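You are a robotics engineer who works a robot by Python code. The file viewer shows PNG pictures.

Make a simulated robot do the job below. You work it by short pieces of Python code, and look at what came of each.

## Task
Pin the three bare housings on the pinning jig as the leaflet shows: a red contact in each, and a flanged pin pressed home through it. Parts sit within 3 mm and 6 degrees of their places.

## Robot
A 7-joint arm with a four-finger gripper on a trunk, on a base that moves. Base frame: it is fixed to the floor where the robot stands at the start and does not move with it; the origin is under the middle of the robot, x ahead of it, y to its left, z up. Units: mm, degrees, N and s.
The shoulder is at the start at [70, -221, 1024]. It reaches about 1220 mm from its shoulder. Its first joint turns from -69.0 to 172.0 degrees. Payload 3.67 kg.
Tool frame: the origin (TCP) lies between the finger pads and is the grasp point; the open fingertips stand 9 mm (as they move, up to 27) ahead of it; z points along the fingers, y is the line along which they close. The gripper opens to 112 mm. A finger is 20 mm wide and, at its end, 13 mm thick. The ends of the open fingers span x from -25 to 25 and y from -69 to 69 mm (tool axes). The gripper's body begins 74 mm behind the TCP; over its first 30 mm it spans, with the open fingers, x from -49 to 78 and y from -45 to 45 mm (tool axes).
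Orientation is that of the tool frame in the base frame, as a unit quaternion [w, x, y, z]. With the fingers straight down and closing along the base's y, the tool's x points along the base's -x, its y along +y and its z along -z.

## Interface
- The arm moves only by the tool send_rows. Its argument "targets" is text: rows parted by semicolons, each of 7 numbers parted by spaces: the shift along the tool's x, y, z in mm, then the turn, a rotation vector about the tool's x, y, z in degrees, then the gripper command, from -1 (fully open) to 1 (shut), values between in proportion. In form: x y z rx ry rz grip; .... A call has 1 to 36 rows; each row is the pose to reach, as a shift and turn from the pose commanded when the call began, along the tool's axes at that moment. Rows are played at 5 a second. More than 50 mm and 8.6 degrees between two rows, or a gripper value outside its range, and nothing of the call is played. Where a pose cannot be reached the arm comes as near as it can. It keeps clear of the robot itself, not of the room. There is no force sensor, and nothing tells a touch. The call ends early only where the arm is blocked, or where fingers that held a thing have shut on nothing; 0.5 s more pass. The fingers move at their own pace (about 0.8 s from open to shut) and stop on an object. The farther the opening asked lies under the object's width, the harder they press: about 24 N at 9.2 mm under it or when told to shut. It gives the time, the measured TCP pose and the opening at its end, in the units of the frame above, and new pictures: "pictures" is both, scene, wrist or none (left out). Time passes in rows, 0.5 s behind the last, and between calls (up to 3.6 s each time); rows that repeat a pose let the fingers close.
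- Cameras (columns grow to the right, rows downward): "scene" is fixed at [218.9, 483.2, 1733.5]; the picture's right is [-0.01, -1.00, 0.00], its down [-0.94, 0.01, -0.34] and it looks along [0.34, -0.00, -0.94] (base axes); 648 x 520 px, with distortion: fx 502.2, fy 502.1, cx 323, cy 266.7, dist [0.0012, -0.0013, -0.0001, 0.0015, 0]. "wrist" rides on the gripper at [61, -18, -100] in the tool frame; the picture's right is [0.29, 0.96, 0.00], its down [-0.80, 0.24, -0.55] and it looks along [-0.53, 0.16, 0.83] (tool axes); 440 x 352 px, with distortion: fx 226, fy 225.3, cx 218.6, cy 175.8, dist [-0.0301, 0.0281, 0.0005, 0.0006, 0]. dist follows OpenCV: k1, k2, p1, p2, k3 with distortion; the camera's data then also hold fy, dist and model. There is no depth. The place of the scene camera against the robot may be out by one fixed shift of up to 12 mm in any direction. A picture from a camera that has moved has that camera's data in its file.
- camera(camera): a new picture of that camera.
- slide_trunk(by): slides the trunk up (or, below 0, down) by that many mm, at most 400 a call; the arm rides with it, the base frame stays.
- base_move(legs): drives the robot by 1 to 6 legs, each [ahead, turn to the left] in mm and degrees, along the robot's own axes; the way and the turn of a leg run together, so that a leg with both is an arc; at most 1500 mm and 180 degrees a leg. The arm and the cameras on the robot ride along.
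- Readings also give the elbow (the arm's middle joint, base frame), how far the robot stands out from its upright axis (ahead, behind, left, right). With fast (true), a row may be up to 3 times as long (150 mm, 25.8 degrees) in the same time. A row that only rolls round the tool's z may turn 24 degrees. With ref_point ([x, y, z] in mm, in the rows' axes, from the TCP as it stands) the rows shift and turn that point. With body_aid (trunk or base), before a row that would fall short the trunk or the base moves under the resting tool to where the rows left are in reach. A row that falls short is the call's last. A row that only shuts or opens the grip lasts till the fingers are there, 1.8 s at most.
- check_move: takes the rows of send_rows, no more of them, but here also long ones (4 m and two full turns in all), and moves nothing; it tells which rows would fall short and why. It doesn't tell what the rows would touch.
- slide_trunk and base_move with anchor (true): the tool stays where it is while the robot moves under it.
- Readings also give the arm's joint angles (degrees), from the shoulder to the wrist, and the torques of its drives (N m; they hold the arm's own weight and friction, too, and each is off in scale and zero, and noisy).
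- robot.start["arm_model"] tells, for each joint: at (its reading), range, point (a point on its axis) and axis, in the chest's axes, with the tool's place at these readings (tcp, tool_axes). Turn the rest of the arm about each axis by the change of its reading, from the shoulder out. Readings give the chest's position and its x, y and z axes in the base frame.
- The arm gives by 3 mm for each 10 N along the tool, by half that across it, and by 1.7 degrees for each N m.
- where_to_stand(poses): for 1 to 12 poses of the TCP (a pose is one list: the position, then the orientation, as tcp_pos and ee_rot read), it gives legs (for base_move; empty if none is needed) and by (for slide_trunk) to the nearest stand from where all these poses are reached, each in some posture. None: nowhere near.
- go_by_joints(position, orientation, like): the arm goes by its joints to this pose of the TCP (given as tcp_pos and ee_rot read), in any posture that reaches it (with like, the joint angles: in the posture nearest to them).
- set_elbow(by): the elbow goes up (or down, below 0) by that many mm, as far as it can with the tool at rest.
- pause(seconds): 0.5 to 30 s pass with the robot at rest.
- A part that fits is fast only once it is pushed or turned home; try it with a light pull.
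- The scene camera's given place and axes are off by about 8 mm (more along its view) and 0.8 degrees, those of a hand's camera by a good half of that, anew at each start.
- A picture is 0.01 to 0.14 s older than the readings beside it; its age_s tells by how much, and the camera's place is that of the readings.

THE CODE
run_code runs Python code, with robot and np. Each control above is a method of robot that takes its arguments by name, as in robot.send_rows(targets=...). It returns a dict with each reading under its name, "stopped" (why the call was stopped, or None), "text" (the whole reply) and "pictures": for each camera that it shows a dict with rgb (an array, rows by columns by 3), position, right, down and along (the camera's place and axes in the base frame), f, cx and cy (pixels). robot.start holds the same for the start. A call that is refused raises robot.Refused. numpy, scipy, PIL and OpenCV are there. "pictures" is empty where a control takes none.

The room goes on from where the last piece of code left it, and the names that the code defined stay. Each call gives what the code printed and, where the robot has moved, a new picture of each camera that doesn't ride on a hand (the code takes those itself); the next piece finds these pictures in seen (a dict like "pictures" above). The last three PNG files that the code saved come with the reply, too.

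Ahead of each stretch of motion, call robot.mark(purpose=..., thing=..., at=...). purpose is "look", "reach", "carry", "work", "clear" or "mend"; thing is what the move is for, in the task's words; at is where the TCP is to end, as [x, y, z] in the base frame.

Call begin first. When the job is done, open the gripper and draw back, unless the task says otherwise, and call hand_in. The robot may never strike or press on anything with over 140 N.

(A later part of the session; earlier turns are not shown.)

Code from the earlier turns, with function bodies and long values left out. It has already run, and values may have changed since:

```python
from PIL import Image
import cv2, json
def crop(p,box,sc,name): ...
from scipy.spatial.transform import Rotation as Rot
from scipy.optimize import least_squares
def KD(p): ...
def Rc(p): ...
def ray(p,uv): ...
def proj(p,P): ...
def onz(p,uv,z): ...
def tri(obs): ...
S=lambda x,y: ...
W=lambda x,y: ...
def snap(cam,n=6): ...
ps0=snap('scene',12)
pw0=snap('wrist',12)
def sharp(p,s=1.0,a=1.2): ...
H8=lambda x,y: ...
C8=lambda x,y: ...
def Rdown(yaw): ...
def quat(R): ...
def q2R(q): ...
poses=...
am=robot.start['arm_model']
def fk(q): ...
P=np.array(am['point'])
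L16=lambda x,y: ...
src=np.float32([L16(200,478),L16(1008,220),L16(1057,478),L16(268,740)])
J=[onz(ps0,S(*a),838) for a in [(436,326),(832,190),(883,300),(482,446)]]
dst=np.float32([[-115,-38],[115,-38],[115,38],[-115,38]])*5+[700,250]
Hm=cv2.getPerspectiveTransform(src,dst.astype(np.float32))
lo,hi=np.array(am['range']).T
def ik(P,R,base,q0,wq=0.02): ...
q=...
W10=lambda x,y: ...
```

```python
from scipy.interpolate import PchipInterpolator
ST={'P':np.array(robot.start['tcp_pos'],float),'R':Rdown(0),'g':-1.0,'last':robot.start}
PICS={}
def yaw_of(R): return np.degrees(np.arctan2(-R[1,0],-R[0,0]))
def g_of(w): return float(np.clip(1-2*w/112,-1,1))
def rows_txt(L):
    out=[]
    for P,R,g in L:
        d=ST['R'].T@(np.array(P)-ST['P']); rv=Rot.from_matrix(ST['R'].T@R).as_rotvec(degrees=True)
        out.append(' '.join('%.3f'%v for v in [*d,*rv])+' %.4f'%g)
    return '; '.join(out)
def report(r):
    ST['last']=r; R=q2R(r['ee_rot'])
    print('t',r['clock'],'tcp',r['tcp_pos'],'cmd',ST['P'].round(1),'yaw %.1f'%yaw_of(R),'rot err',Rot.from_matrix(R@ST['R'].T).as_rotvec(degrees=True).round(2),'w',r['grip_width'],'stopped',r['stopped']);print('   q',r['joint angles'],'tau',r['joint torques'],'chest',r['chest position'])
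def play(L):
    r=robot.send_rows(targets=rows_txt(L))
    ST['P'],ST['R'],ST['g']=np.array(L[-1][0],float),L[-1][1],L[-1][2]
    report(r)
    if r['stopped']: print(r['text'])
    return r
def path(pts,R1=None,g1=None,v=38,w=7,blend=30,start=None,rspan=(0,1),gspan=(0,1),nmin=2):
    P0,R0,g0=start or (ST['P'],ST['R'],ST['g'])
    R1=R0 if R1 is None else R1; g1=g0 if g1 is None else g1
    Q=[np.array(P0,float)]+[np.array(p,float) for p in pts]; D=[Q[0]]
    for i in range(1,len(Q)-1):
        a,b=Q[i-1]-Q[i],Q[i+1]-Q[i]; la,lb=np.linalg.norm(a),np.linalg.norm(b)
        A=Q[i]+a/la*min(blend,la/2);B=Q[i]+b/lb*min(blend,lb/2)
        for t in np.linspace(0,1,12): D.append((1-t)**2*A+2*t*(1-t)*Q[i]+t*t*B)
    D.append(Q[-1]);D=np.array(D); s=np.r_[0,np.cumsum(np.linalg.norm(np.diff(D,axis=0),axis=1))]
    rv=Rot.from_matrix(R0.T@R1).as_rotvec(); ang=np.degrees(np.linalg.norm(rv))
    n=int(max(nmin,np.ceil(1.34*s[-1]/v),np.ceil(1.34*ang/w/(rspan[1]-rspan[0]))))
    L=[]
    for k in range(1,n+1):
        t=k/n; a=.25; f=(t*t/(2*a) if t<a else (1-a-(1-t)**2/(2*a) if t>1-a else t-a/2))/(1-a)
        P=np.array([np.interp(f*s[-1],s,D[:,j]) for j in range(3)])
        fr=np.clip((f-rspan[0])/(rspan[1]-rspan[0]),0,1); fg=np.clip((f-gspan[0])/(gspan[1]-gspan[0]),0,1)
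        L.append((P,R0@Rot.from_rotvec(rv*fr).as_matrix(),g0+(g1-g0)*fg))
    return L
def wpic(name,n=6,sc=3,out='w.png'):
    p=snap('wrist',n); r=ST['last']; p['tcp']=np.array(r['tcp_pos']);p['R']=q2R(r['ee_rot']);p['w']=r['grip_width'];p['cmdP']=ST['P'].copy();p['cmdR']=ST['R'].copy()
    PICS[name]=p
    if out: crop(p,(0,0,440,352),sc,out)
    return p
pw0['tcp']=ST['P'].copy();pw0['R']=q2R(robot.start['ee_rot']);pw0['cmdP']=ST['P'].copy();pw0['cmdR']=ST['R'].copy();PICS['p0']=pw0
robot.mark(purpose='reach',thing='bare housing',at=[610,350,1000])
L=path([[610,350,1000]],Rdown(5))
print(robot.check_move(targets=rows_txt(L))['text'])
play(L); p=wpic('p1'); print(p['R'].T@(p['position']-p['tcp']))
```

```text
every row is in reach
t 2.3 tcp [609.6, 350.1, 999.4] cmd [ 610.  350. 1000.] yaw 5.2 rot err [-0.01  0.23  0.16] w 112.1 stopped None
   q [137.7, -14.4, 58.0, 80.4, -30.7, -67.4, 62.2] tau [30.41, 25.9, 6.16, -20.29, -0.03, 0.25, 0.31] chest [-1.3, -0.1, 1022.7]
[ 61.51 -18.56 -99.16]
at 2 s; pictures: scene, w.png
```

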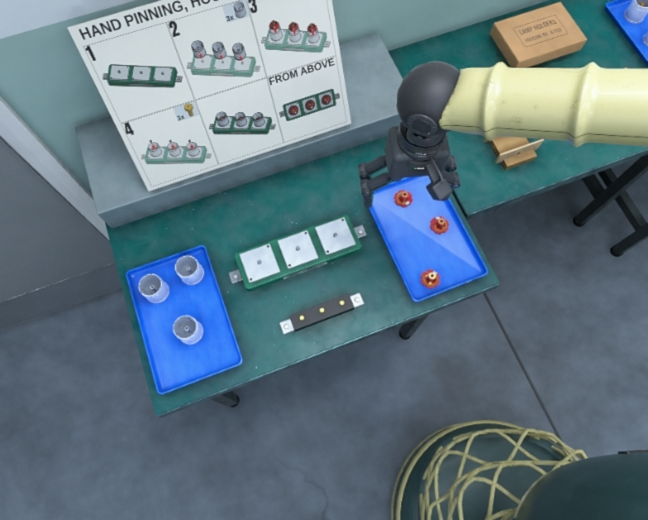

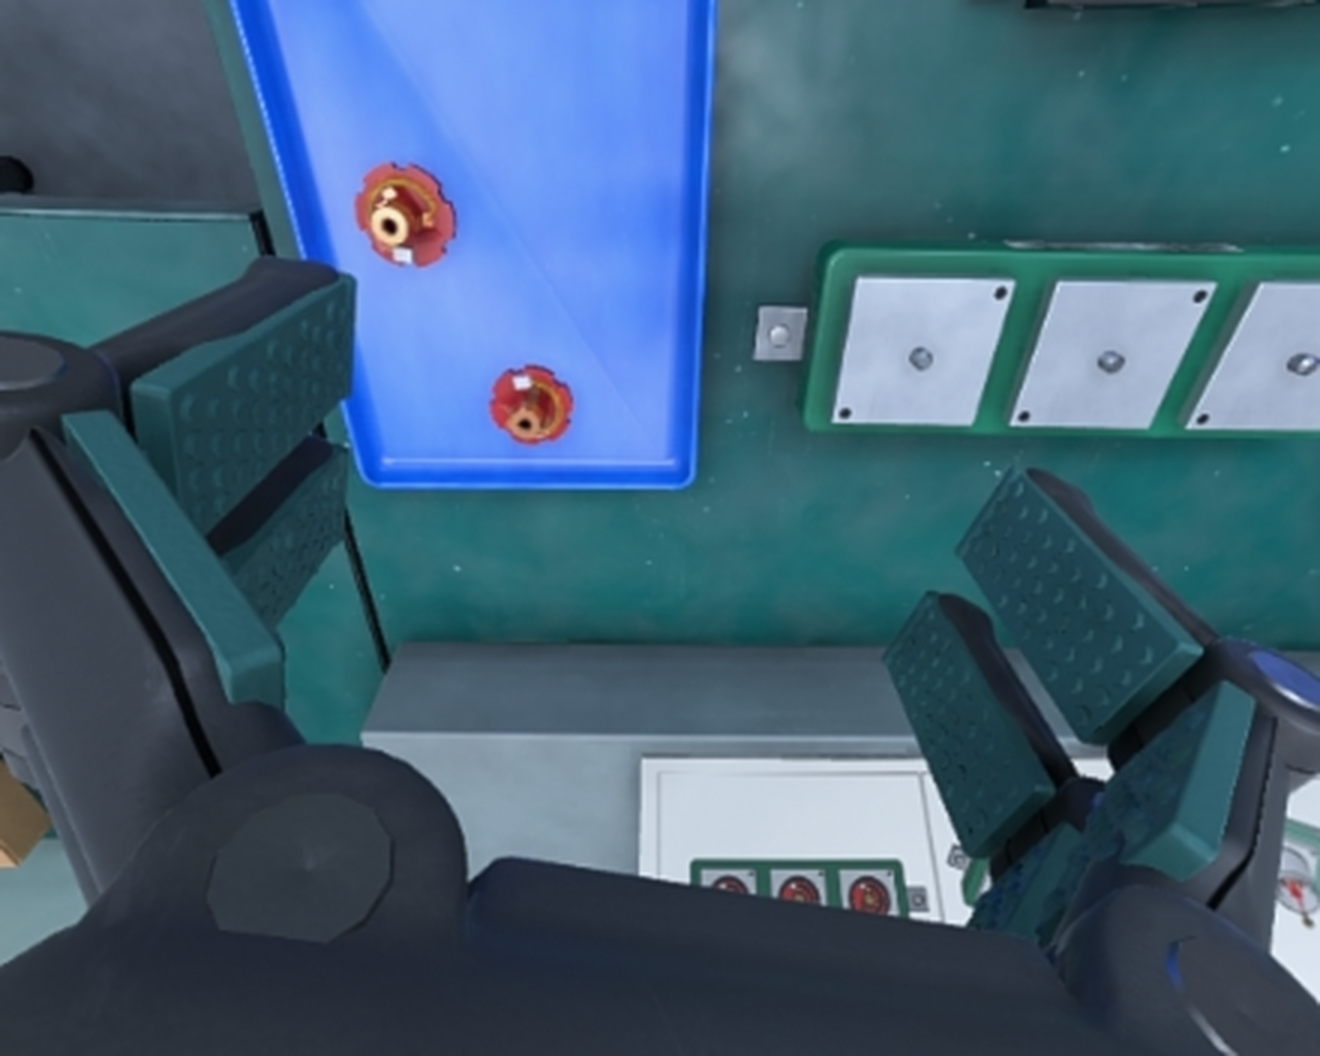

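```python
p=PICS['p1']
crop(p,(110,45,200,155),9,'a.png'); crop(p,(245,70,440,150),7,'b.png')
robot.mark(purpose='reach',thing='bare housing',at=[610,350,1000])
r=robot.base_move(legs=[[0,60]],anchor=True); print(r['text']); report(r)
p=wpic('p2',out=None); print(p['R'].T@(p['position']-p['tcp']))
```

```text
clock: 11.3
tcp_pos: [614.7, 343.8, 1001.3]
ee_rot: [-0.003, -0.038, 0.999, 0.003]
grip_width: 112.1
joint angles: [166.5, 34.3, 8.3, 116.6, -41.3, -60.1, 79.3]
joint torques: [20.79, -20.14, 8.13, -16.12, 0.04, 0.15, 0.4]
elbow: [546.1, -81.8, 1437.8]
trunk travel left (down, up): [-472.0, 368.0]
robot x, y, heading: [-1.0, 0.3, 59.8]
stands out: [685.0, 280.0, 300.0, 603.0]
chest position: [-0.7, -0.4, 1023.0]
chest axes: [[0.5067, 0.8621, 0.0], [-0.8621, 0.5067, 0.0006], [0.0005, -0.0003, 1.0]]
t 11.3 tcp [614.7, 343.8, 1001.3] cmd [ 610.  350. 1000.] yaw 4.4 rot err [ 0.33  0.36 -0.64] w 112.1 stopped None
   q [166.5, 34.3, 8.3, 116.6, -41.3, -60.1, 79.3] tau [20.79, -20.14, 8.13, -16.12, 0.04, 0.15, 0.4] chest [-0.7, -0.4, 1023.0]
[ 63.58 -16.95 -98.14]
at 11 s; pictures: scene, a.png, b.png
```

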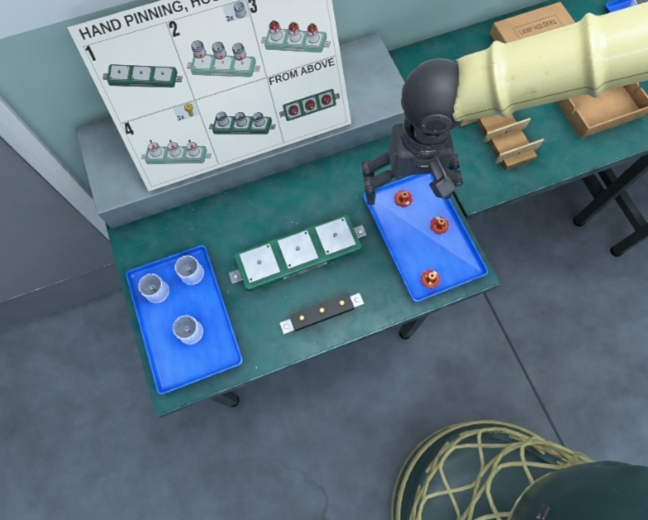

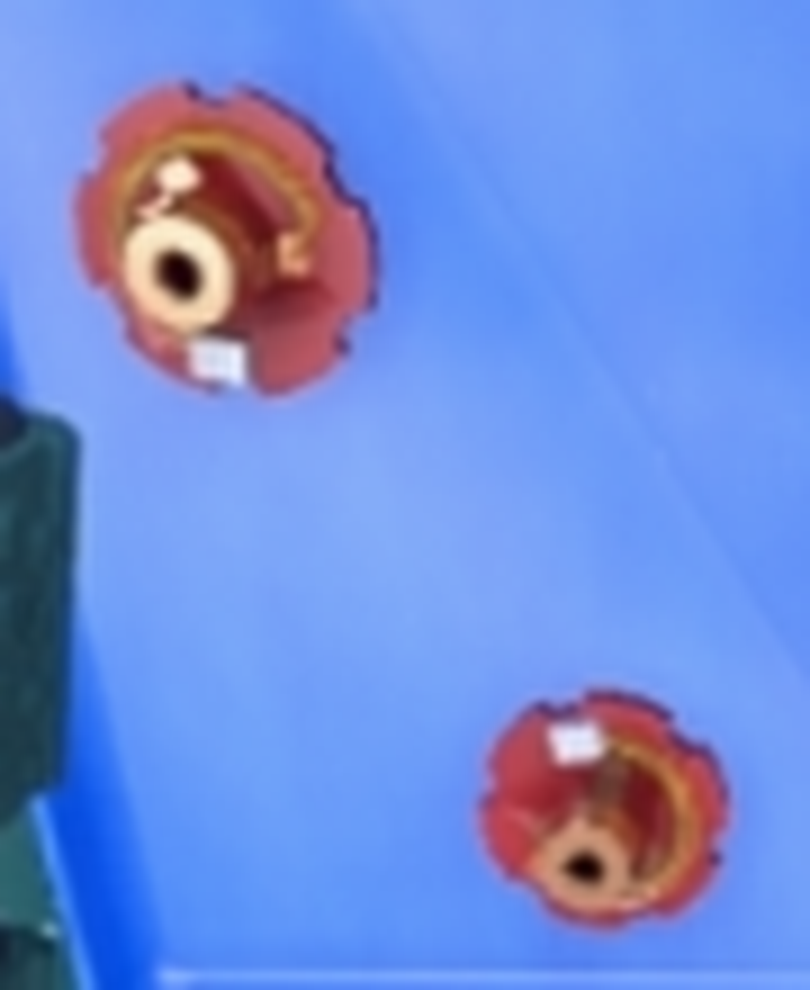

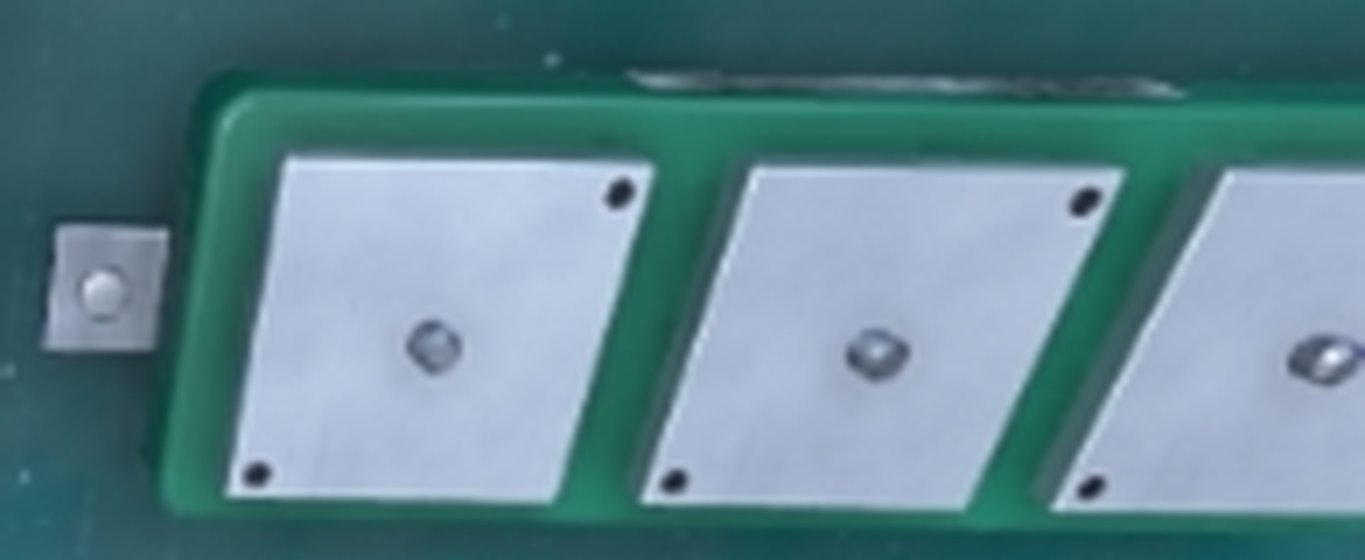

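```python
for k,p in PICS.items():
    print(k,p['position'],(p['R'].T@Rc(p)).T.round(4).tolist(), p['cmdR'].T@(p['position']-p['cmdP']),(p['cmdR'].T@Rc(p)).T.round(4).tolist())
def blob(p,uv,r=4,dark=True,ch=None):
    f=p['f32'].mean(2) if ch is None else ch(p['f32']); u,v=uv
    for it in range(4):
        x0,y0=int(round(u)),int(round(v));R_=int(np.ceil(r))+1
        ys,xs=np.mgrid[max(0,y0-R_):min(f.shape[0],y0+R_+1),max(0,x0-R_):min(f.shape[1],x0+R_+1)]
        a=f[ys,xs]*(-1 if dark else 1); d=np.hypot(xs-u,ys-v); m=d<=r
        bg=np.median(a[(d>r-1)&(d<=r+.5)]); wgt=np.clip(a-bg-0.3*(a[m].max()-bg),0,None)*m
        u,v=(wgt*xs).sum()/wgt.sum(),(wgt*ys).sum()/wgt.sum()
    return np.array([u,v])
W3=lambda x,y:(x/3-.5,y/3-.5)
p1,p2=PICS['p1'],PICS['p2']
sc1={'s3f':W3(1001,293),'s3b':W3(845,413),'s2f':W3(1200,297),'s2b':W3(1023,416),'s1b':W3(1202,419),'c2':W3(389,226),'c3':W3(524,424)}
for k,uv in sc1.items():
    a=blob(p1,uv,3);P=onz(p1,a,838); b0=proj(p2,P)[0]; b=blob(p2,b0,3); print(k,a,b,b-b0,P,onz(p2,b,838)-P)
for uv in [W3(640,757),W3(925,762)]: print(onz(p1,uv,880))
def fake(P,R):
    p=dict(PICS['p1']);Rr=p['cmdR'].T@Rc(p);Rn=R@Rr;p['position']=np.array(P)+R@np.array([61,-18.4,-99.5]);p['right'],p['down'],p['along']=Rn.T;return p
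for P,y in [([725,490,975],5),([735,490,975],10),([715,480,985],10)]:
    f=fake(P,Rdown(y)); print(proj(f,[[835,468,934],[811,533,934]]),np.linalg.norm(f['position']-[823,500,934]))
```

```text
p0 [ 448.6  153.  1241.6] [[0.2908, 0.9568, 0.0015], [-0.796, 0.2428, -0.5544], [-0.5309, 0.16, 0.8322]] [ 61.1 -18.8 -98.6] [[0.2889, 0.9574, -0.0004], [-0.7965, 0.2401, -0.5549], [-0.5312, 0.1606, 0.8319]]
p1 [ 550.4  326.1 1098.8] [[0.2842, 0.9588, 0.0008], [-0.7979, 0.237, -0.5543], [-0.5316, 0.1569, 0.8323]] [ 61.46 -18.61 -98.8 ] [[0.2869, 0.958, -0.0005], [-0.7994, 0.2391, -0.5511], [-0.5278, 0.1585, 0.8344]]
p2 [ 553.2  321.5 1099.7] [[0.2918, 0.9565, 0.0], [-0.795, 0.2425, -0.556], [-0.5318, 0.1622, 0.8312]] [ 59.07 -23.44 -99.7 ] [[0.281, 0.9597, -0.0076], [-0.8008, 0.2301, -0.5529], [-0.5289, 0.1615, 0.8332]]
s3f [333.09  97.25] [338.1   94.17] [ 1.82 -0.56] [563.39 470.66 838.  ] [-1.26  1.54  0.  ]
s3b [281.28 137.29] [285.92 135.06] [ 1.42 -0.2 ] [628.01 441.1  838.  ] [-0.88  1.53  0.  ]
s2f [399.51  98.36] [405.02  94.46] [ 2.46 -0.79] [536.75 541.22 838.  ] [-1.64  1.88  0.  ]
s2b [340.92 138.33] [345.71 135.57] [ 1.75 -0.23] [601.35 511.43 838.  ] [-1.06  1.86  0.  ]
s1b [400.45 139.17] [405.57 135.94] [ 2.25 -0.18] [574.62 581.67 838.  ] [-1.19  2.44  0.  ]
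c2 [129.48  75.  ] [133.71  73.8 ] [ 0.86 -0.2 ] [624.76 252.75 838.  ] [-0.53  0.83  0.  ]
c3 [174.57 140.98] [178.93 139.87] [1.04 0.02] [681.94 318.94 838.  ] [-0.44  1.23  0.  ]
[815.1  422.08 880.  ]
[766.17 557.2  880.  ]
[[151.38 235.45]
 [227.69 236.84]] 213.47816046328876
[[144.62 223.95]
 [223.52 230.26]] 205.4960432895111
[[151.62 232.98]
 [223.02 238.52]] 228.49072124726135
at 11 s; pictures: none, as the robot has not moved
```

```python
ST['P']=np.array([614.5,343.6,1000.8]);ST['R']=Rdown(4.4)
robot.mark(purpose='look',thing='leaflet',at=[738,500,965])
L=path([[738,500,965]],Rdown(10))
print(robot.check_move(targets=rows_txt(L))['text'])
play(L); p=wpic('p3',n=16); print(p['R'].T@(p['position']-p['tcp']),p['cmdR'].T@(p['position']-p['cmdP']))
im=Image.fromarray(p['rgb']).crop((110,205,240,275)).rotate(180).resize((1430,770),Image.LANCZOS);im.save('a.png')
```

```text
every row is in reach
t 13.9 tcp [736.0, 501.5, 964.7] cmd [738. 500. 965.] yaw 10.0 rot err [-0.02  0.23 -0.02] w 112.1 stopped None
   q [143.1, 30.7, 17.6, 88.0, -39.0, -64.8, 65.2] tau [34.01, -16.03, 7.8, -17.37, 0.01, 0.21, 0.39] chest [-0.5, -0.5, 1023.6]
[ 61.74 -17.9  -99.76] [ 63.05 -16.1  -99.7 ]
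at 14 s; pictures: scene, w.png, a.png
```

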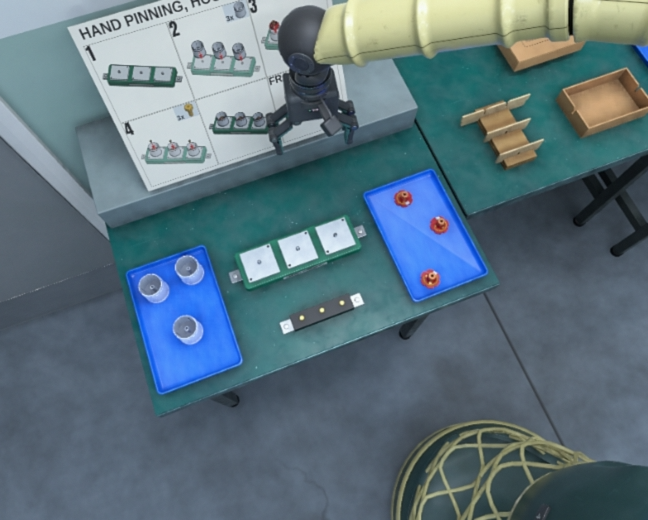

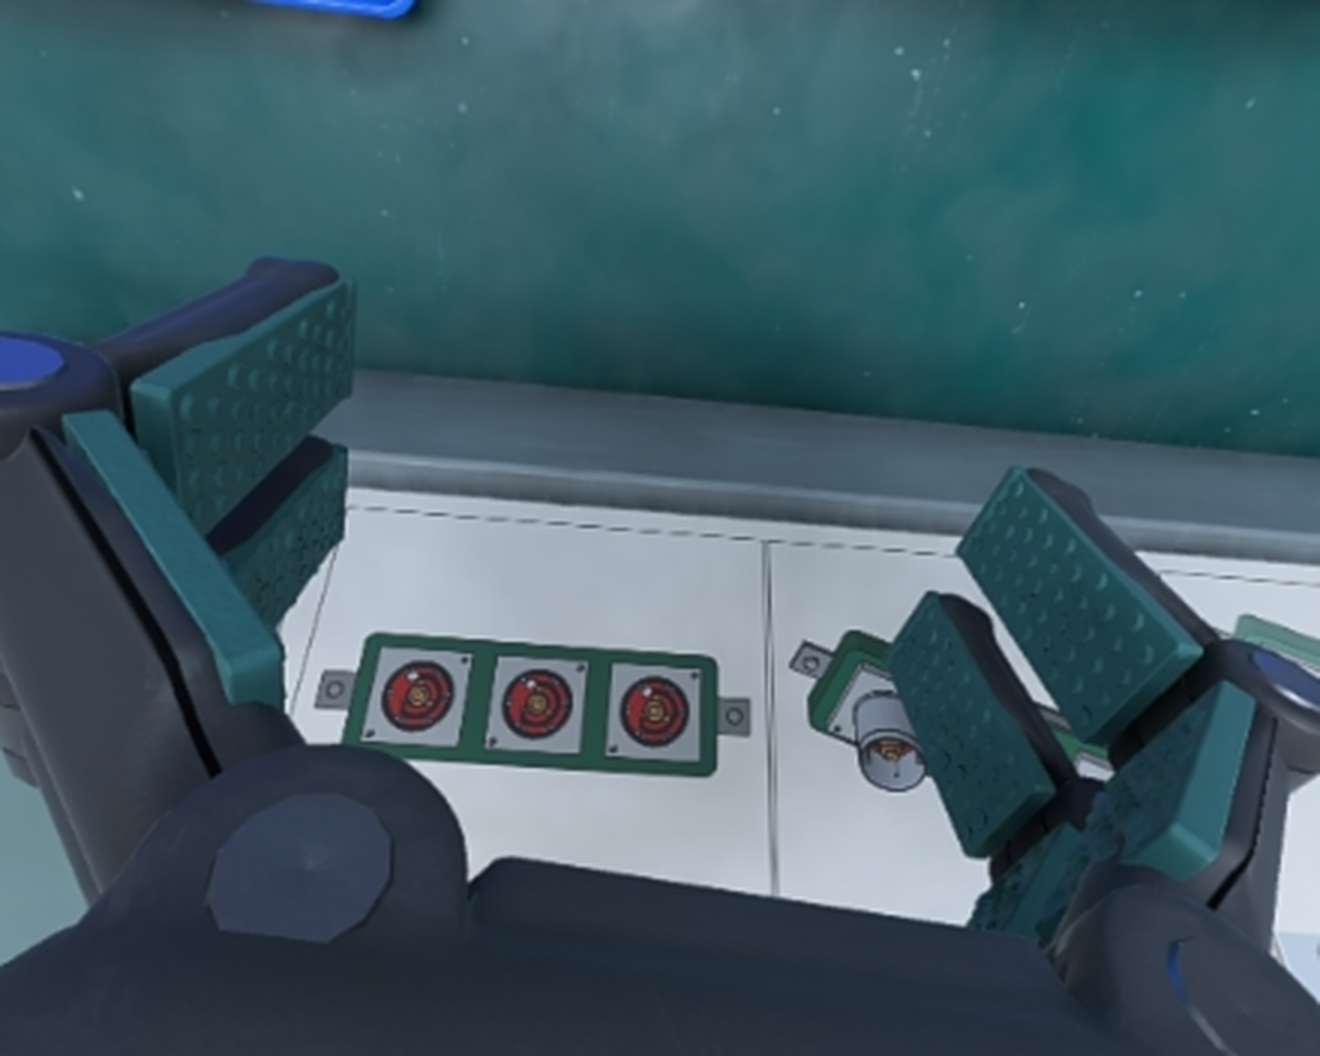

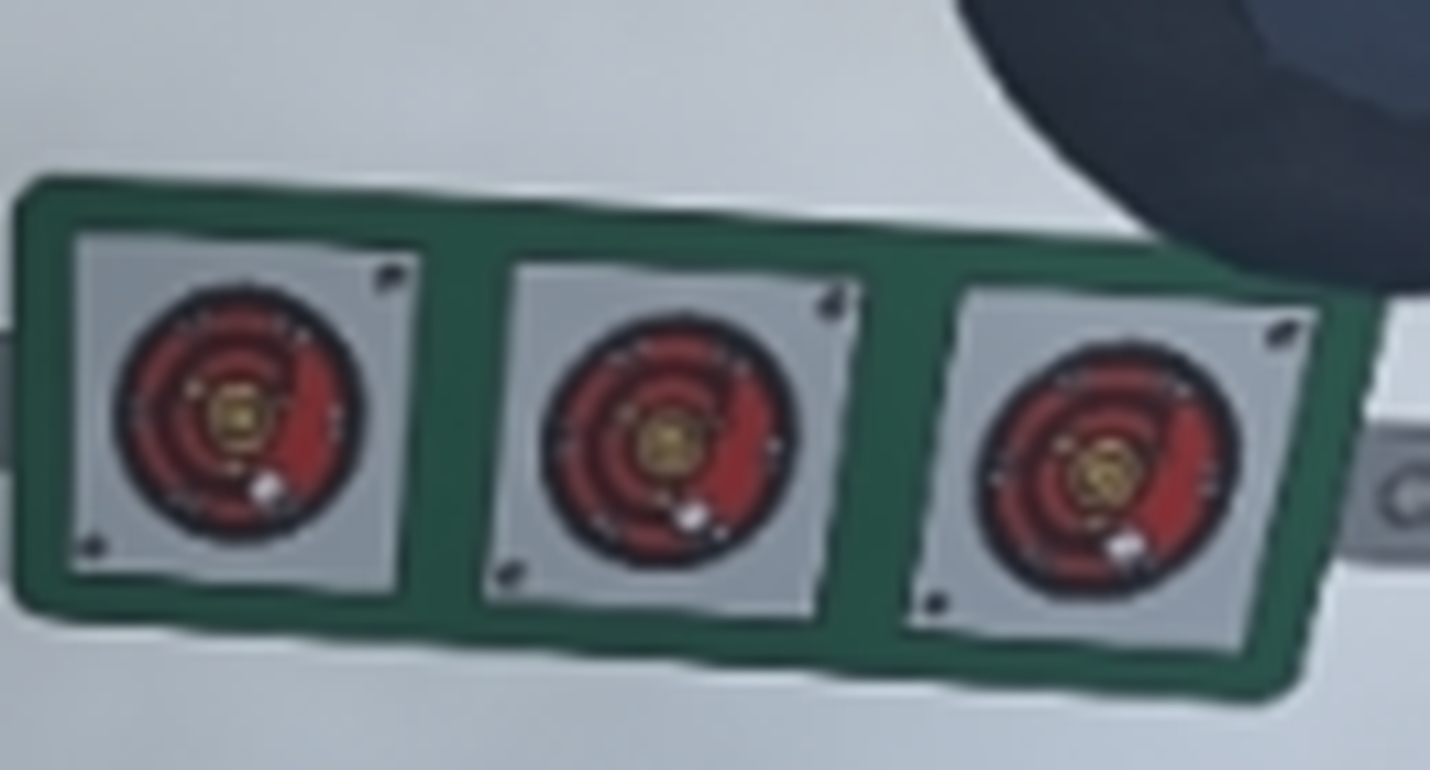

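```python
p3=PICS['p3']
A11=lambda x,y:(240-x/11-.5,275-y/11-.5)
scr=[A11(92,545),A11(390,277),A11(511,573),A11(833,303),A11(934,603),A11(1282,333)]
scr=np.array([blob(p3,u,2.2) for u in scr])
pitch=75.3;hs=25.1
mod=np.array([[(i-1)*pitch+s*hs,s*hs] for i in range(3) for s in(-1,1)])
K,D=KD(p3);und=lambda a:cv2.undistortPoints(np.array(a,float)[:,None],K,D,P=K)[:,0]
Hl,_=cv2.findHomography(und(scr),mod);ap=lambda H,a:cv2.perspectiveTransform(np.array(a,float)[:,None],H)[:,0]
print(ap(Hl,und(scr))-mod)
wm=np.array([blob(p3,u,2.6,dark=False,ch=lambda f:f[...,2]) for u in [A11(267,490),A11(692,517),A11(1127,547)]])
m=ap(Hl,und(wm))-[[-pitch,0],[0,0],[pitch,0]];print(m,np.degrees(np.arctan2(m[:,0],-m[:,1])),np.hypot(*m.T))
ui=cv2.undistort(p3['f32'].astype(np.float32),K,D)
T=[]
for i in range(3):
    A=np.array([[10,0,300-(i-1)*pitch*10],[0,-10,300],[0,0,1.]]);T.append(cv2.warpPerspective(ui,A@Hl,(600,600),flags=cv2.INTER_LANCZOS4))
LEAF=np.mean(T,0)
Image.fromarray(np.clip(LEAF*1.5,0,255).astype(np.uint8)).resize((900,900)).save('a.png')
Image.fromarray(np.clip(p3['f32']*1.3,0,255).astype(np.uint8)).crop((260,205,325,270)).rotate(180).resize((910,910),Image.LANCZOS).save('b.png')
```

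```text
[[-0.64  0.65]
 [ 0.34 -0.72]
 [ 1.29 -0.24]
 [-0.63  0.35]
 [-0.66 -0.38]
 [ 0.3   0.34]]
[[  9.06 -13.17]
 [  6.07 -13.18]
 [  5.11 -13.1 ]] [34.51 24.73 21.31] [15.99 14.52 14.06]
at 14 s; pictures: a.png, b.png
```

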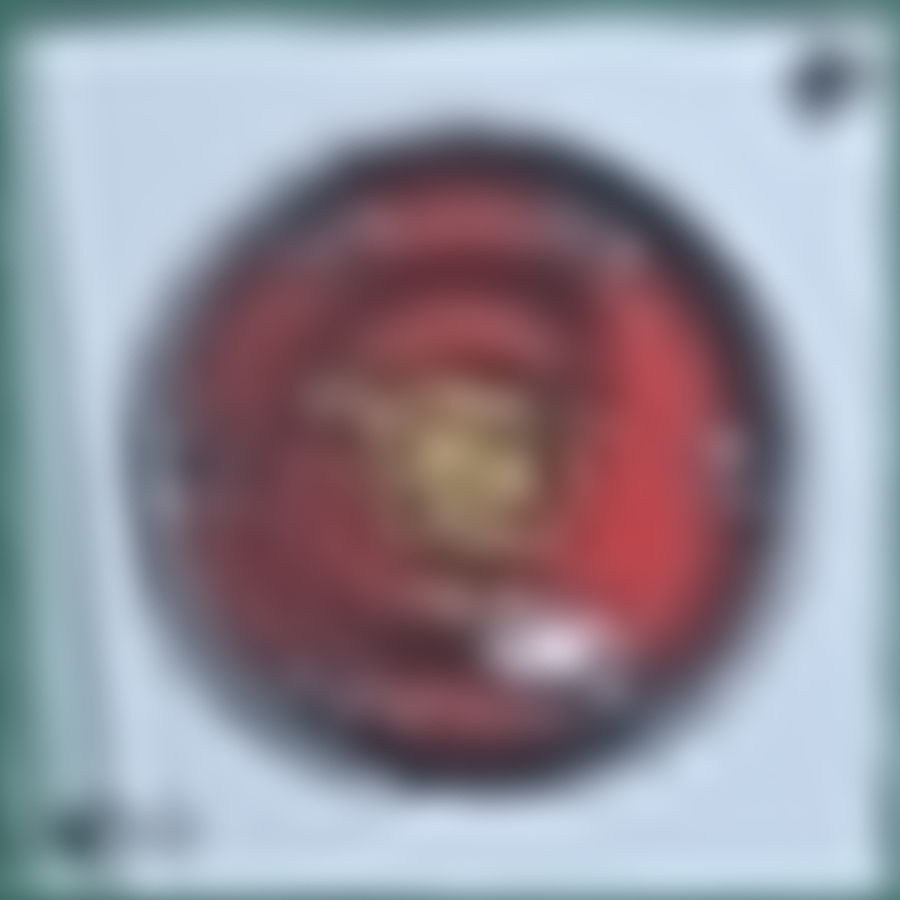

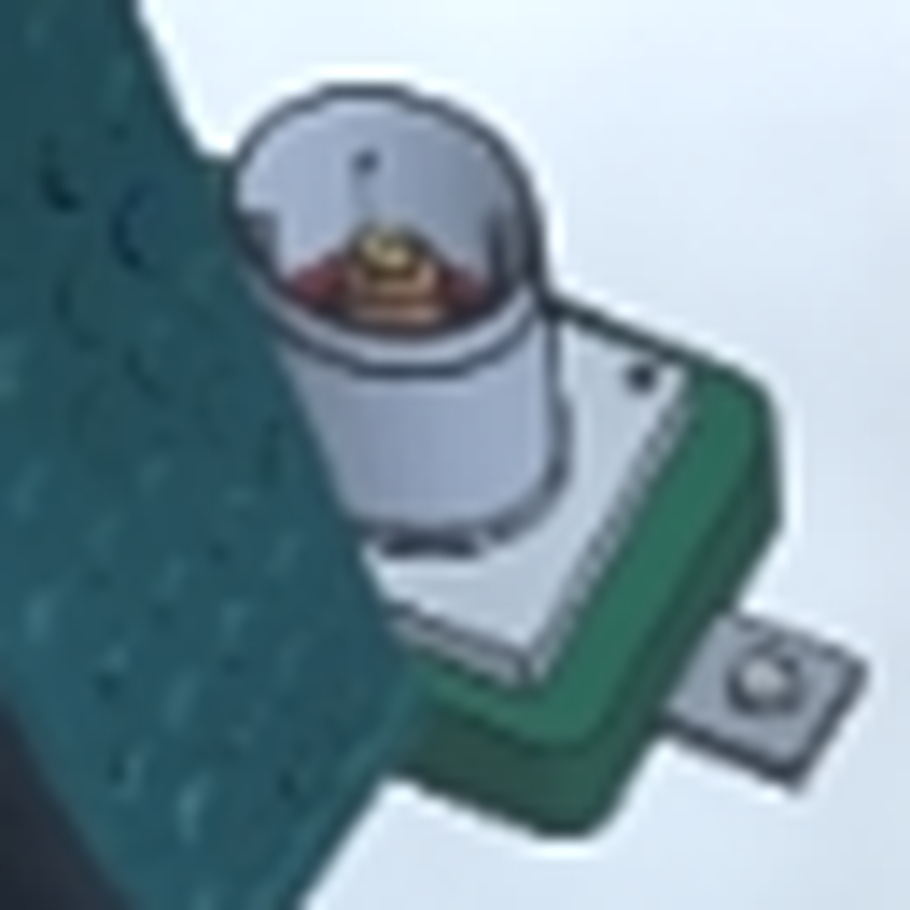

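```python
from scipy.ndimage import map_coordinates
cor=[A11(70,572),A11(397,594),A11(423,252),A11(73,232), A11(482,600),A11(812,622),A11(863,279),A11(514,259), A11(905,628),A11(1243,655),A11(1320,309),A11(963,286)]
hp=30.;pitch=76.
mod=np.array([[(i-1)*pitch+a*hp,b*hp] for i in range(3) for a,b in[(-1,-1),(1,-1),(1,1),(-1,1)]])
Hi,_=cv2.findHomography(mod,np.array(cor));print(np.abs(ap(Hi,mod)-cor).max())
def samp(f,uv,order=3): uv=np.array(uv); return map_coordinates(f,[uv[...,1],uv[...,0]],order=order,mode='nearest')
G=p3['f32']@[.3,.59,.11]
for it in range(2):
    E=[]
    for i in range(3):
        for ax in(0,1):
            for sg in(-1,1):
                for t in np.linspace(-18,18,15):
                    ds=np.linspace(-3,3,31);pts=np.zeros((31,2));pts[:,ax]=sg*(hp+ds);pts[:,1-ax]=t;pts[:,0]+=(i-1)*pitch
                    v=samp(G,ap(Hi,pts));k=np.argmin(np.gradient(v));E.append((i,ax,sg,ap(Hi,pts)[k]))
    def f(x):
        H=np.r_[x[:8],1].reshape(3,3);m=ap(np.linalg.inv(H),[e[3] for e in E])
        return [m[k,ax]-sg*x[8]-((i-1)*pitch if ax==0 else 0) for k,(i,ax,sg,_) in enumerate(E)]
    r=least_squares(f,np.r_[Hi.ravel()[:8],hp],x_scale='jac',loss='soft_l1',f_scale=.4);Hi=np.r_[r.x[:8],1].reshape(3,3);hp=r.x[8];print(hp,np.std(r.fun))
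m=ap(np.linalg.inv(Hi),wm)-[[-pitch,0],[0,0],[pitch,0]];print(m,np.degrees(np.arctan2(m[:,0],-m[:,1])),np.hypot(*m.T))
T=[]
for i in range(3):
    A=np.array([[10,0,300-(i-1)*pitch*10],[0,-10,300],[0,0,1.]]);T.append(cv2.warpPerspective(p3['f32'].astype(np.float32),A@np.linalg.inv(Hi),(600,600),flags=cv2.INTER_LANCZOS4))
LEAF=np.mean(T,0)
Image.fromarray(np.clip(LEAF*1.5,0,255).astype(np.uint8)).resize((900,900)).save('a.png')
```

```text
0.26728582419588065
29.434280099601487 0.3389154140659742
29.436427170070207 0.33962289812311464
[[  5.08 -12.34]
 [  5.62 -12.23]
 [  5.81 -12.15]] [22.38 24.69 25.55] [13.34 13.46 13.47]
at 14 s; pictures: a.png
```

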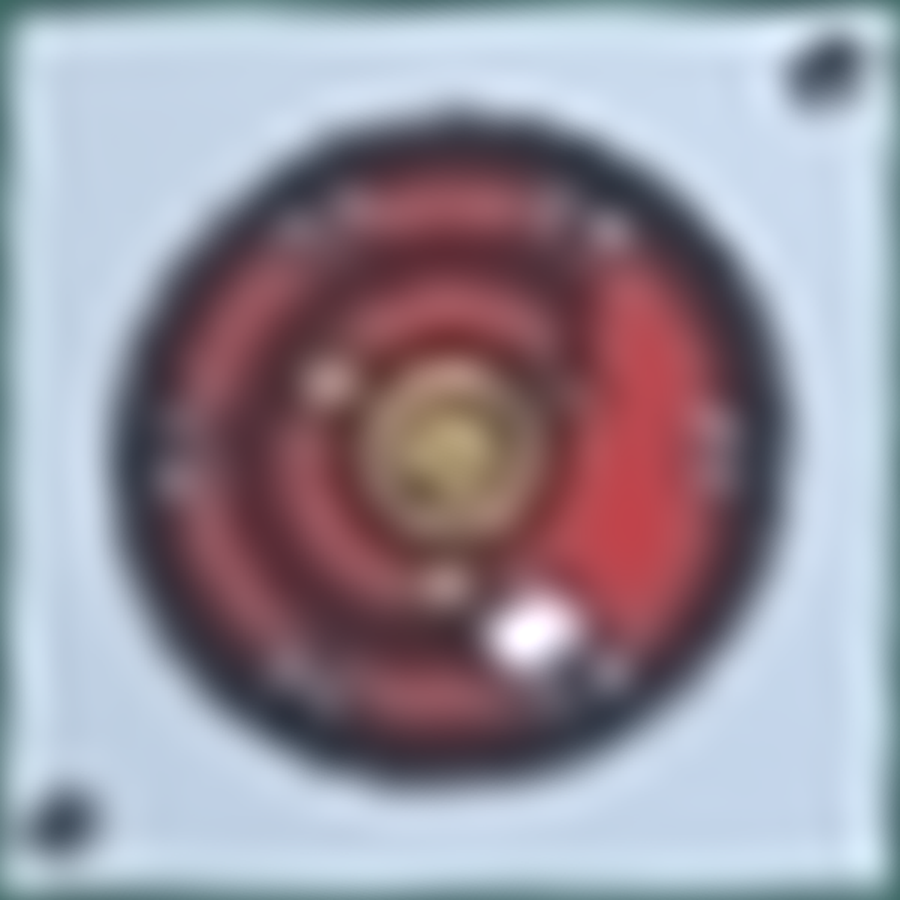

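```python
ST['P']=ST['P']+np.array([-1.3,1.1,-0.2])
robot.mark(purpose='reach',thing='bare housing',at=[425,726,935])
L=path([[500,680,975],[425,726,935]],Rdown(15),blend=60)
print(robot.check_move(targets=rows_txt(L))['text'])
play(L); p=wpic('p4',n=16); print(p['R'].T@(p['position']-p['tcp']),p['cmdR'].T@(p['position']-p['cmdP']))
CT0=np.array([61.3,-18.2,-99.6]);CR0=Rot.from_matrix([q['R'].T@Rc(q) for q in PICS.values()]).mean().as_matrix()
def toolcam(CT,CR):
    q=dict(PICS['p1']);q['position']=CT;q['right'],q['down'],q['along']=CR.T;return q
tc=toolcam(CT0,CR0)
tips={(25,-56):(352,275),(5,-56):(350,392),(-5,-56):(345,447),(-25,-56):(343,532),(25,56):(1017,466),(5,56):(957,552),(-5,56):(928,592),(-25,56):(885,660)}
for k,v in tips.items(): print(k,(proj(tc,[*k,9])[0]+.5)*3,v,onz(tc,W3(*v),9))
```

```text
every row is in reach
t 17.1 tcp [423.6, 727.4, 936.4] cmd [425. 726. 935.] yaw 15.2 rot err [0.3  0.39 0.17] w 112.1 stopped None
   q [132.7, 4.2, 32.5, 79.9, -29.2, -62.0, 79.8] tau [39.08, 6.65, 5.49, -19.4, -0.05, 0.26, 0.34] chest [-1.0, -0.4, 1023.9]
[ 62.42 -18.6  -99.51] [  62.83  -17.74 -101.1 ]
(25, -56) [355.08 267.49] (352, 275) [ 23.71 -56.4    9.  ]
(5, -56) [348.76 385.07] (350, 392) [  3.77 -55.74   9.  ]
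(-5, -56) [346.08 436.14] (345, 447) [ -7.27 -56.09   9.  ]
(-25, -56) [341.52 525.92] (343, 532) [-26.38 -55.67   9.  ]
(25, 56) [994.09 454.28] (1017, 466) [24.11 61.34  9.  ]
(5, 56) [937.98 541.34] (957, 552) [ 3.8  60.93  9.  ]
(-5, 56) [913.08 579.91] (928, 592) [-6.95 60.51  9.  ]
(-25, 56) [868.48 648.79] (885, 660) [-27.04  61.08   9.  ]
at 17 s; pictures: scene, w.png
```

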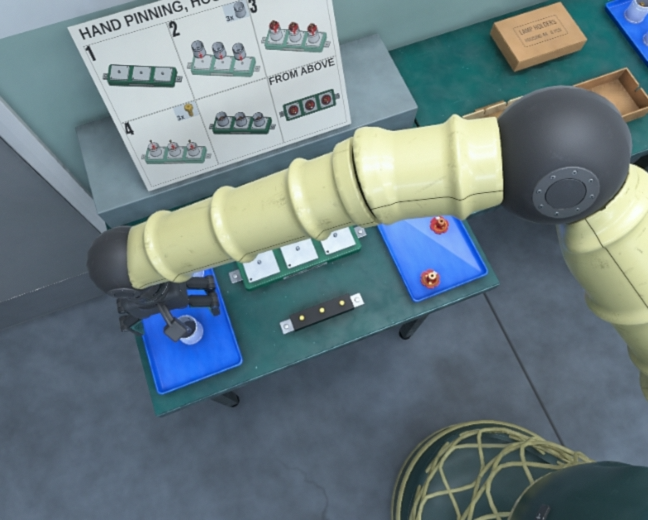

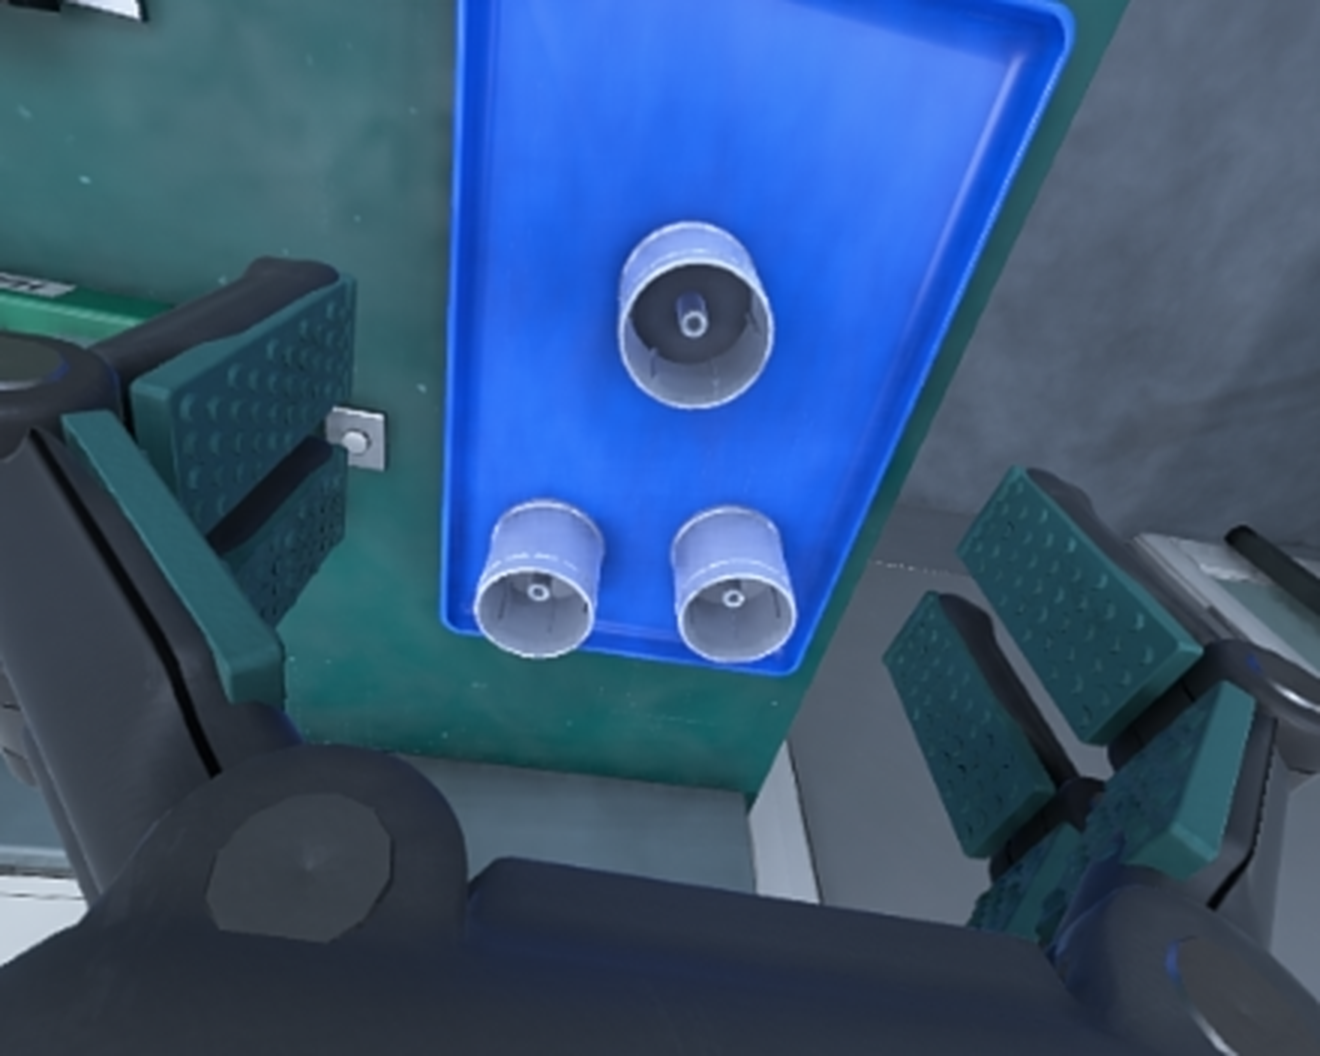

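```python
p4=PICS['p4']
def zoom(p,box,sc,name,gain=1,off=0,pts=None,curves=None):
    f=np.clip((p['f32']-off)*gain,0,255).astype(np.uint8)
    im=np.array(Image.fromarray(f).crop(box).resize((int((box[2]-box[0])*sc),int((box[3]-box[1])*sc)),Image.BICUBIC))
    T=lambda a:((np.array(a)+.5-box[:2])*sc)
    for c in (curves or []): cv2.polylines(im,[(T(c)*16).astype(np.int32)],False,(0,255,0),1,cv2.LINE_AA,4)
    for q in (pts if pts is not None else []): cv2.drawMarker(im,tuple(int(v) for v in T(q).round()),(255,255,0),cv2.MARKER_CROSS,9,1)
    if name: Image.fromarray(im).save(name)
    return im
zoom(p4,(195,68,270,143),13,'a.png',1.6,40)
zoom(p4,(150,160,275,228),11,'b.png',1.8,80)
zoom(p4,(280,140,410,295),7,'c.png',1.8,0)
```

```text
at 17 s; pictures: a.png, b.png, c.png
```

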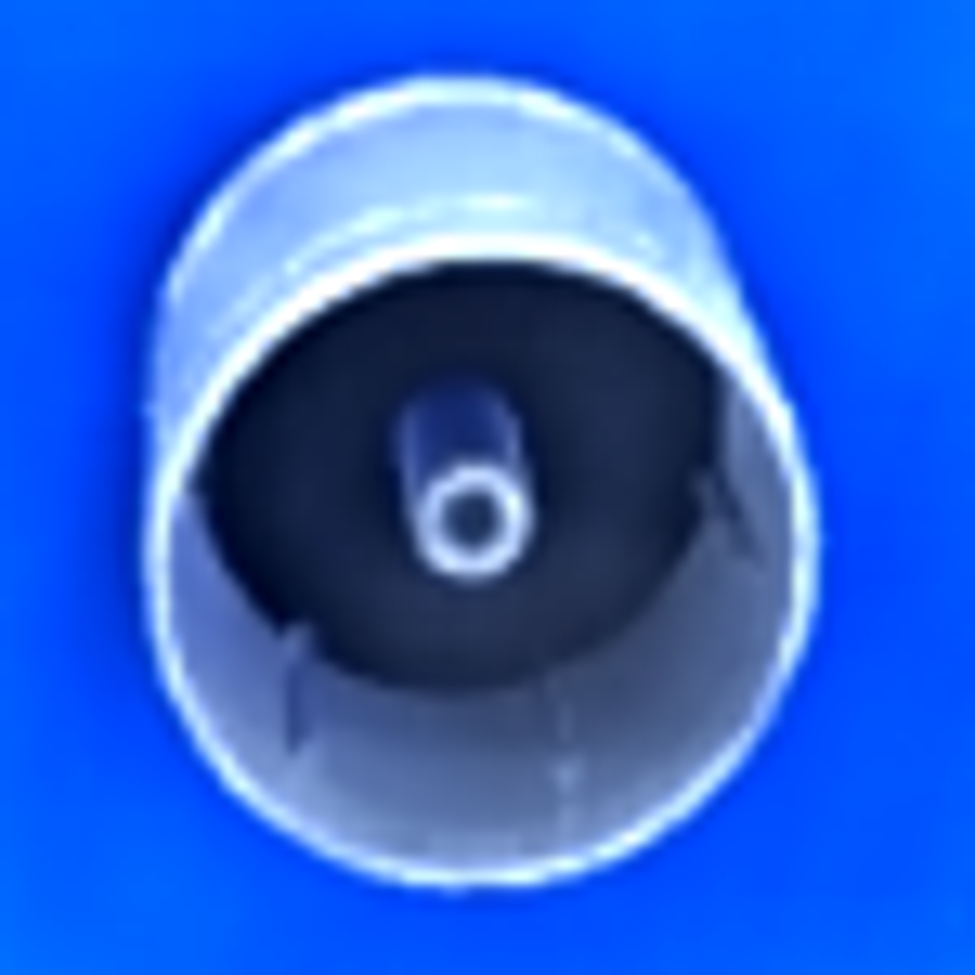

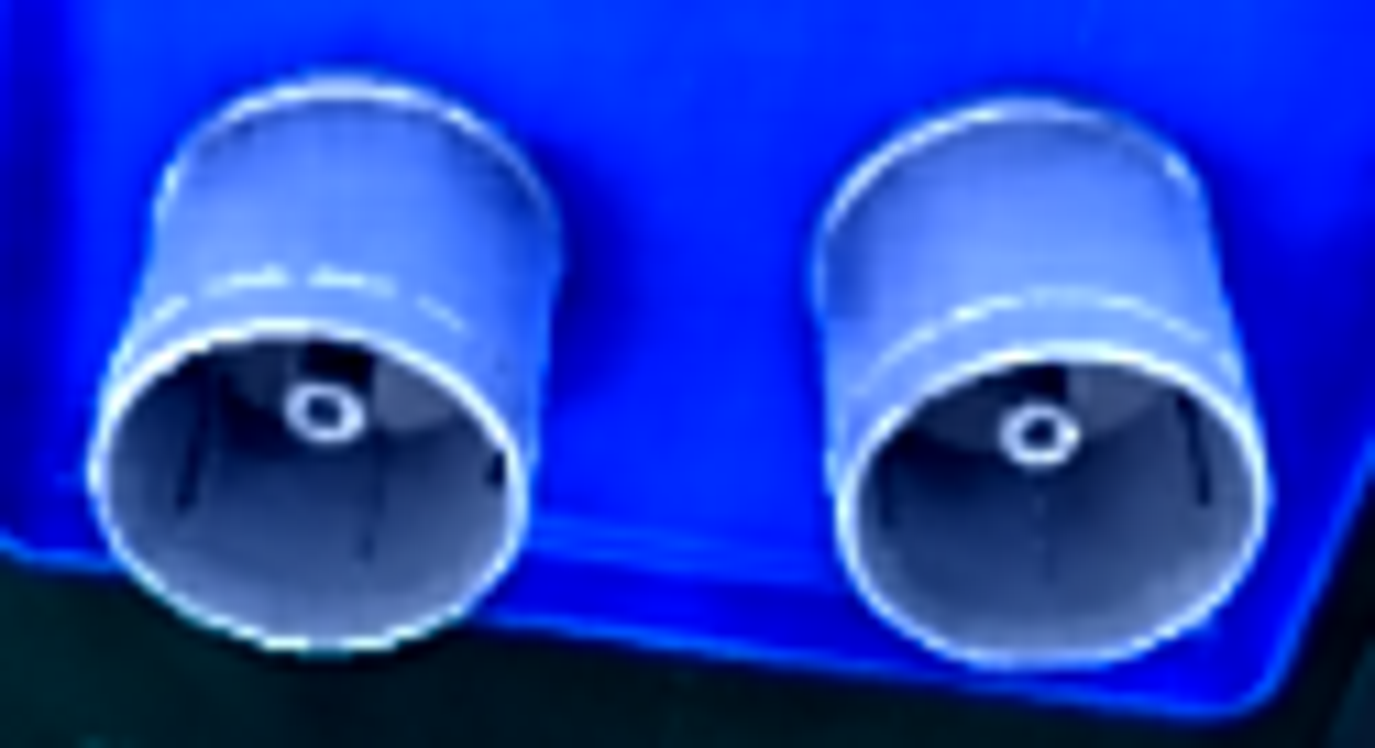

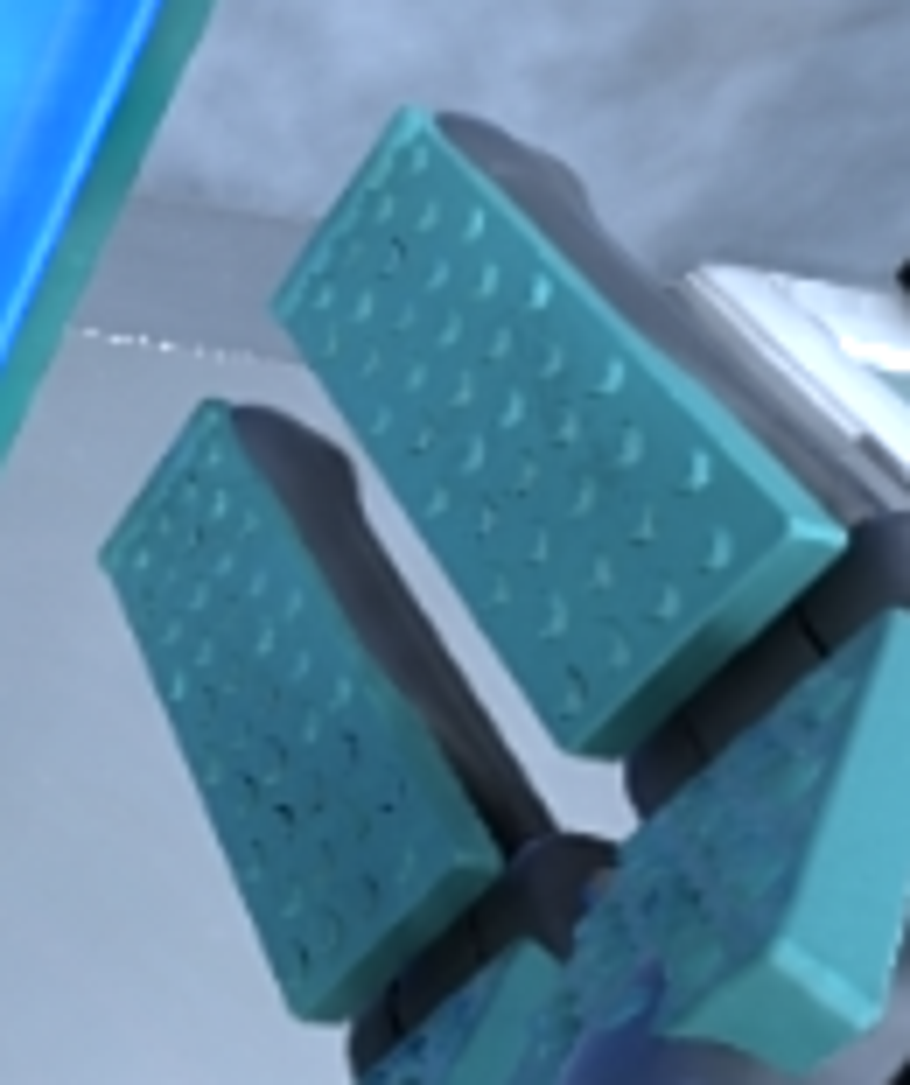

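```python
zoom(p4,(30,78,130,218),8,'a.png',2.0,0)
zoom(PICS['p1'],(30,78,130,218),8,'b.png',2.0,0)
# circle fit on edges
def circ(c,r,a0=0,a1=360,n=90):
    t=np.radians(np.linspace(a0,a1,n)); return np.array(c)+r*np.c_[np.cos(t),np.sin(t),0*t]
def edgepts(p,f,c,r,angs,mode,rng=2.0):
    out=[];ds=np.linspace(-rng,rng,41)
    for a in np.radians(angs):
        uv=proj(p,np.array(c)+np.outer(r+ds,[np.cos(a),np.sin(a),0]));v=samp(f,uv)
        s={'ridge':v,'valley':-v,'up':np.gradient(v),'down':-np.gradient(v)}[mode];k=np.argmax(s[1:-1])+1;out.append(uv[k])
    return np.array(out)
def onzs(p,uv,z):
    K,D=KD(p); n=cv2.undistortPoints(np.array(uv,float).reshape(-1,1,2),K,D)[:,0];d=np.c_[n,np.ones(len(n))]@Rc(p).T
    return p['position']+d*((z-p['position'][2])/d[:,2])[:,None]
def fitc(p,f,c,r,angs,mode,rng=2.0,fixr=False):
    c=np.array(c,float)
    for it in range(3):
        uv=edgepts(p,f,c,r,angs,mode,rng if it==0 else min(rng,1.2))
        if fixr:
            s=least_squares(lambda x:np.linalg.norm(onzs(p,uv,x[2])[:,:2]-x[:2],axis=1)-r,c,loss='soft_l1',f_scale=.2);c=s.x
        else:
            Q=onzs(p,uv,c[2]);s=least_squares(lambda x:np.linalg.norm(Q[:,:2]-x[:2],axis=1)-x[2],[c[0],c[1],r],loss='soft_l1',f_scale=.2);c[:2]=s.x[:2];r=s.x[2]
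    return c,round(r,2),round(float(np.median(np.abs(s.fun))),2),uv
red=lambda p:p['f32'][...,0]
for n,uv in [('hC',W3(696,334)),('hA',W3(534,613)),('hB',W3(737,618))]:
    for z in (860,870):
        print(n,fitc(p4,red(p4),onz(p4,uv,z),20.3,np.arange(0,360,6),'ridge',3)[:3])
for n,c in [('hC',(421.5,723.5,870)),('hA',(535,729.5,870)),('hB',(500,792,870))]: print(n,fitc(ps0,red(ps0),c,20.3,np.arange(0,360,6),'ridge',3)[:3])
```

```text
hC (array([410.24, 731.7 , 860.  ]), np.float64(19.52), 0.06)
hC (array([407.9 , 729.48, 870.  ]), np.float64(18.42), 0.06)
hA (array([518.4 , 737.84, 860.  ]), np.float64(19.31), 0.12)
hA (array([509.91, 735.27, 870.  ]), np.float64(18.21), 0.12)
hB (array([484.27, 798.05, 860.  ]), np.float64(19.26), 0.12)
hB (array([477.72, 792.06, 870.  ]), np.float64(18.17), 0.11)
hC (array([420.4 , 722.61, 870.  ]), np.float64(20.31), 0.18)
hA (array([533.65, 728.71, 870.  ]), np.float64(20.21), 0.29)
hB (array([498.93, 791.8 , 870.  ]), np.float64(20.19), 0.24)
at 17 s; pictures: a.png, b.png
```

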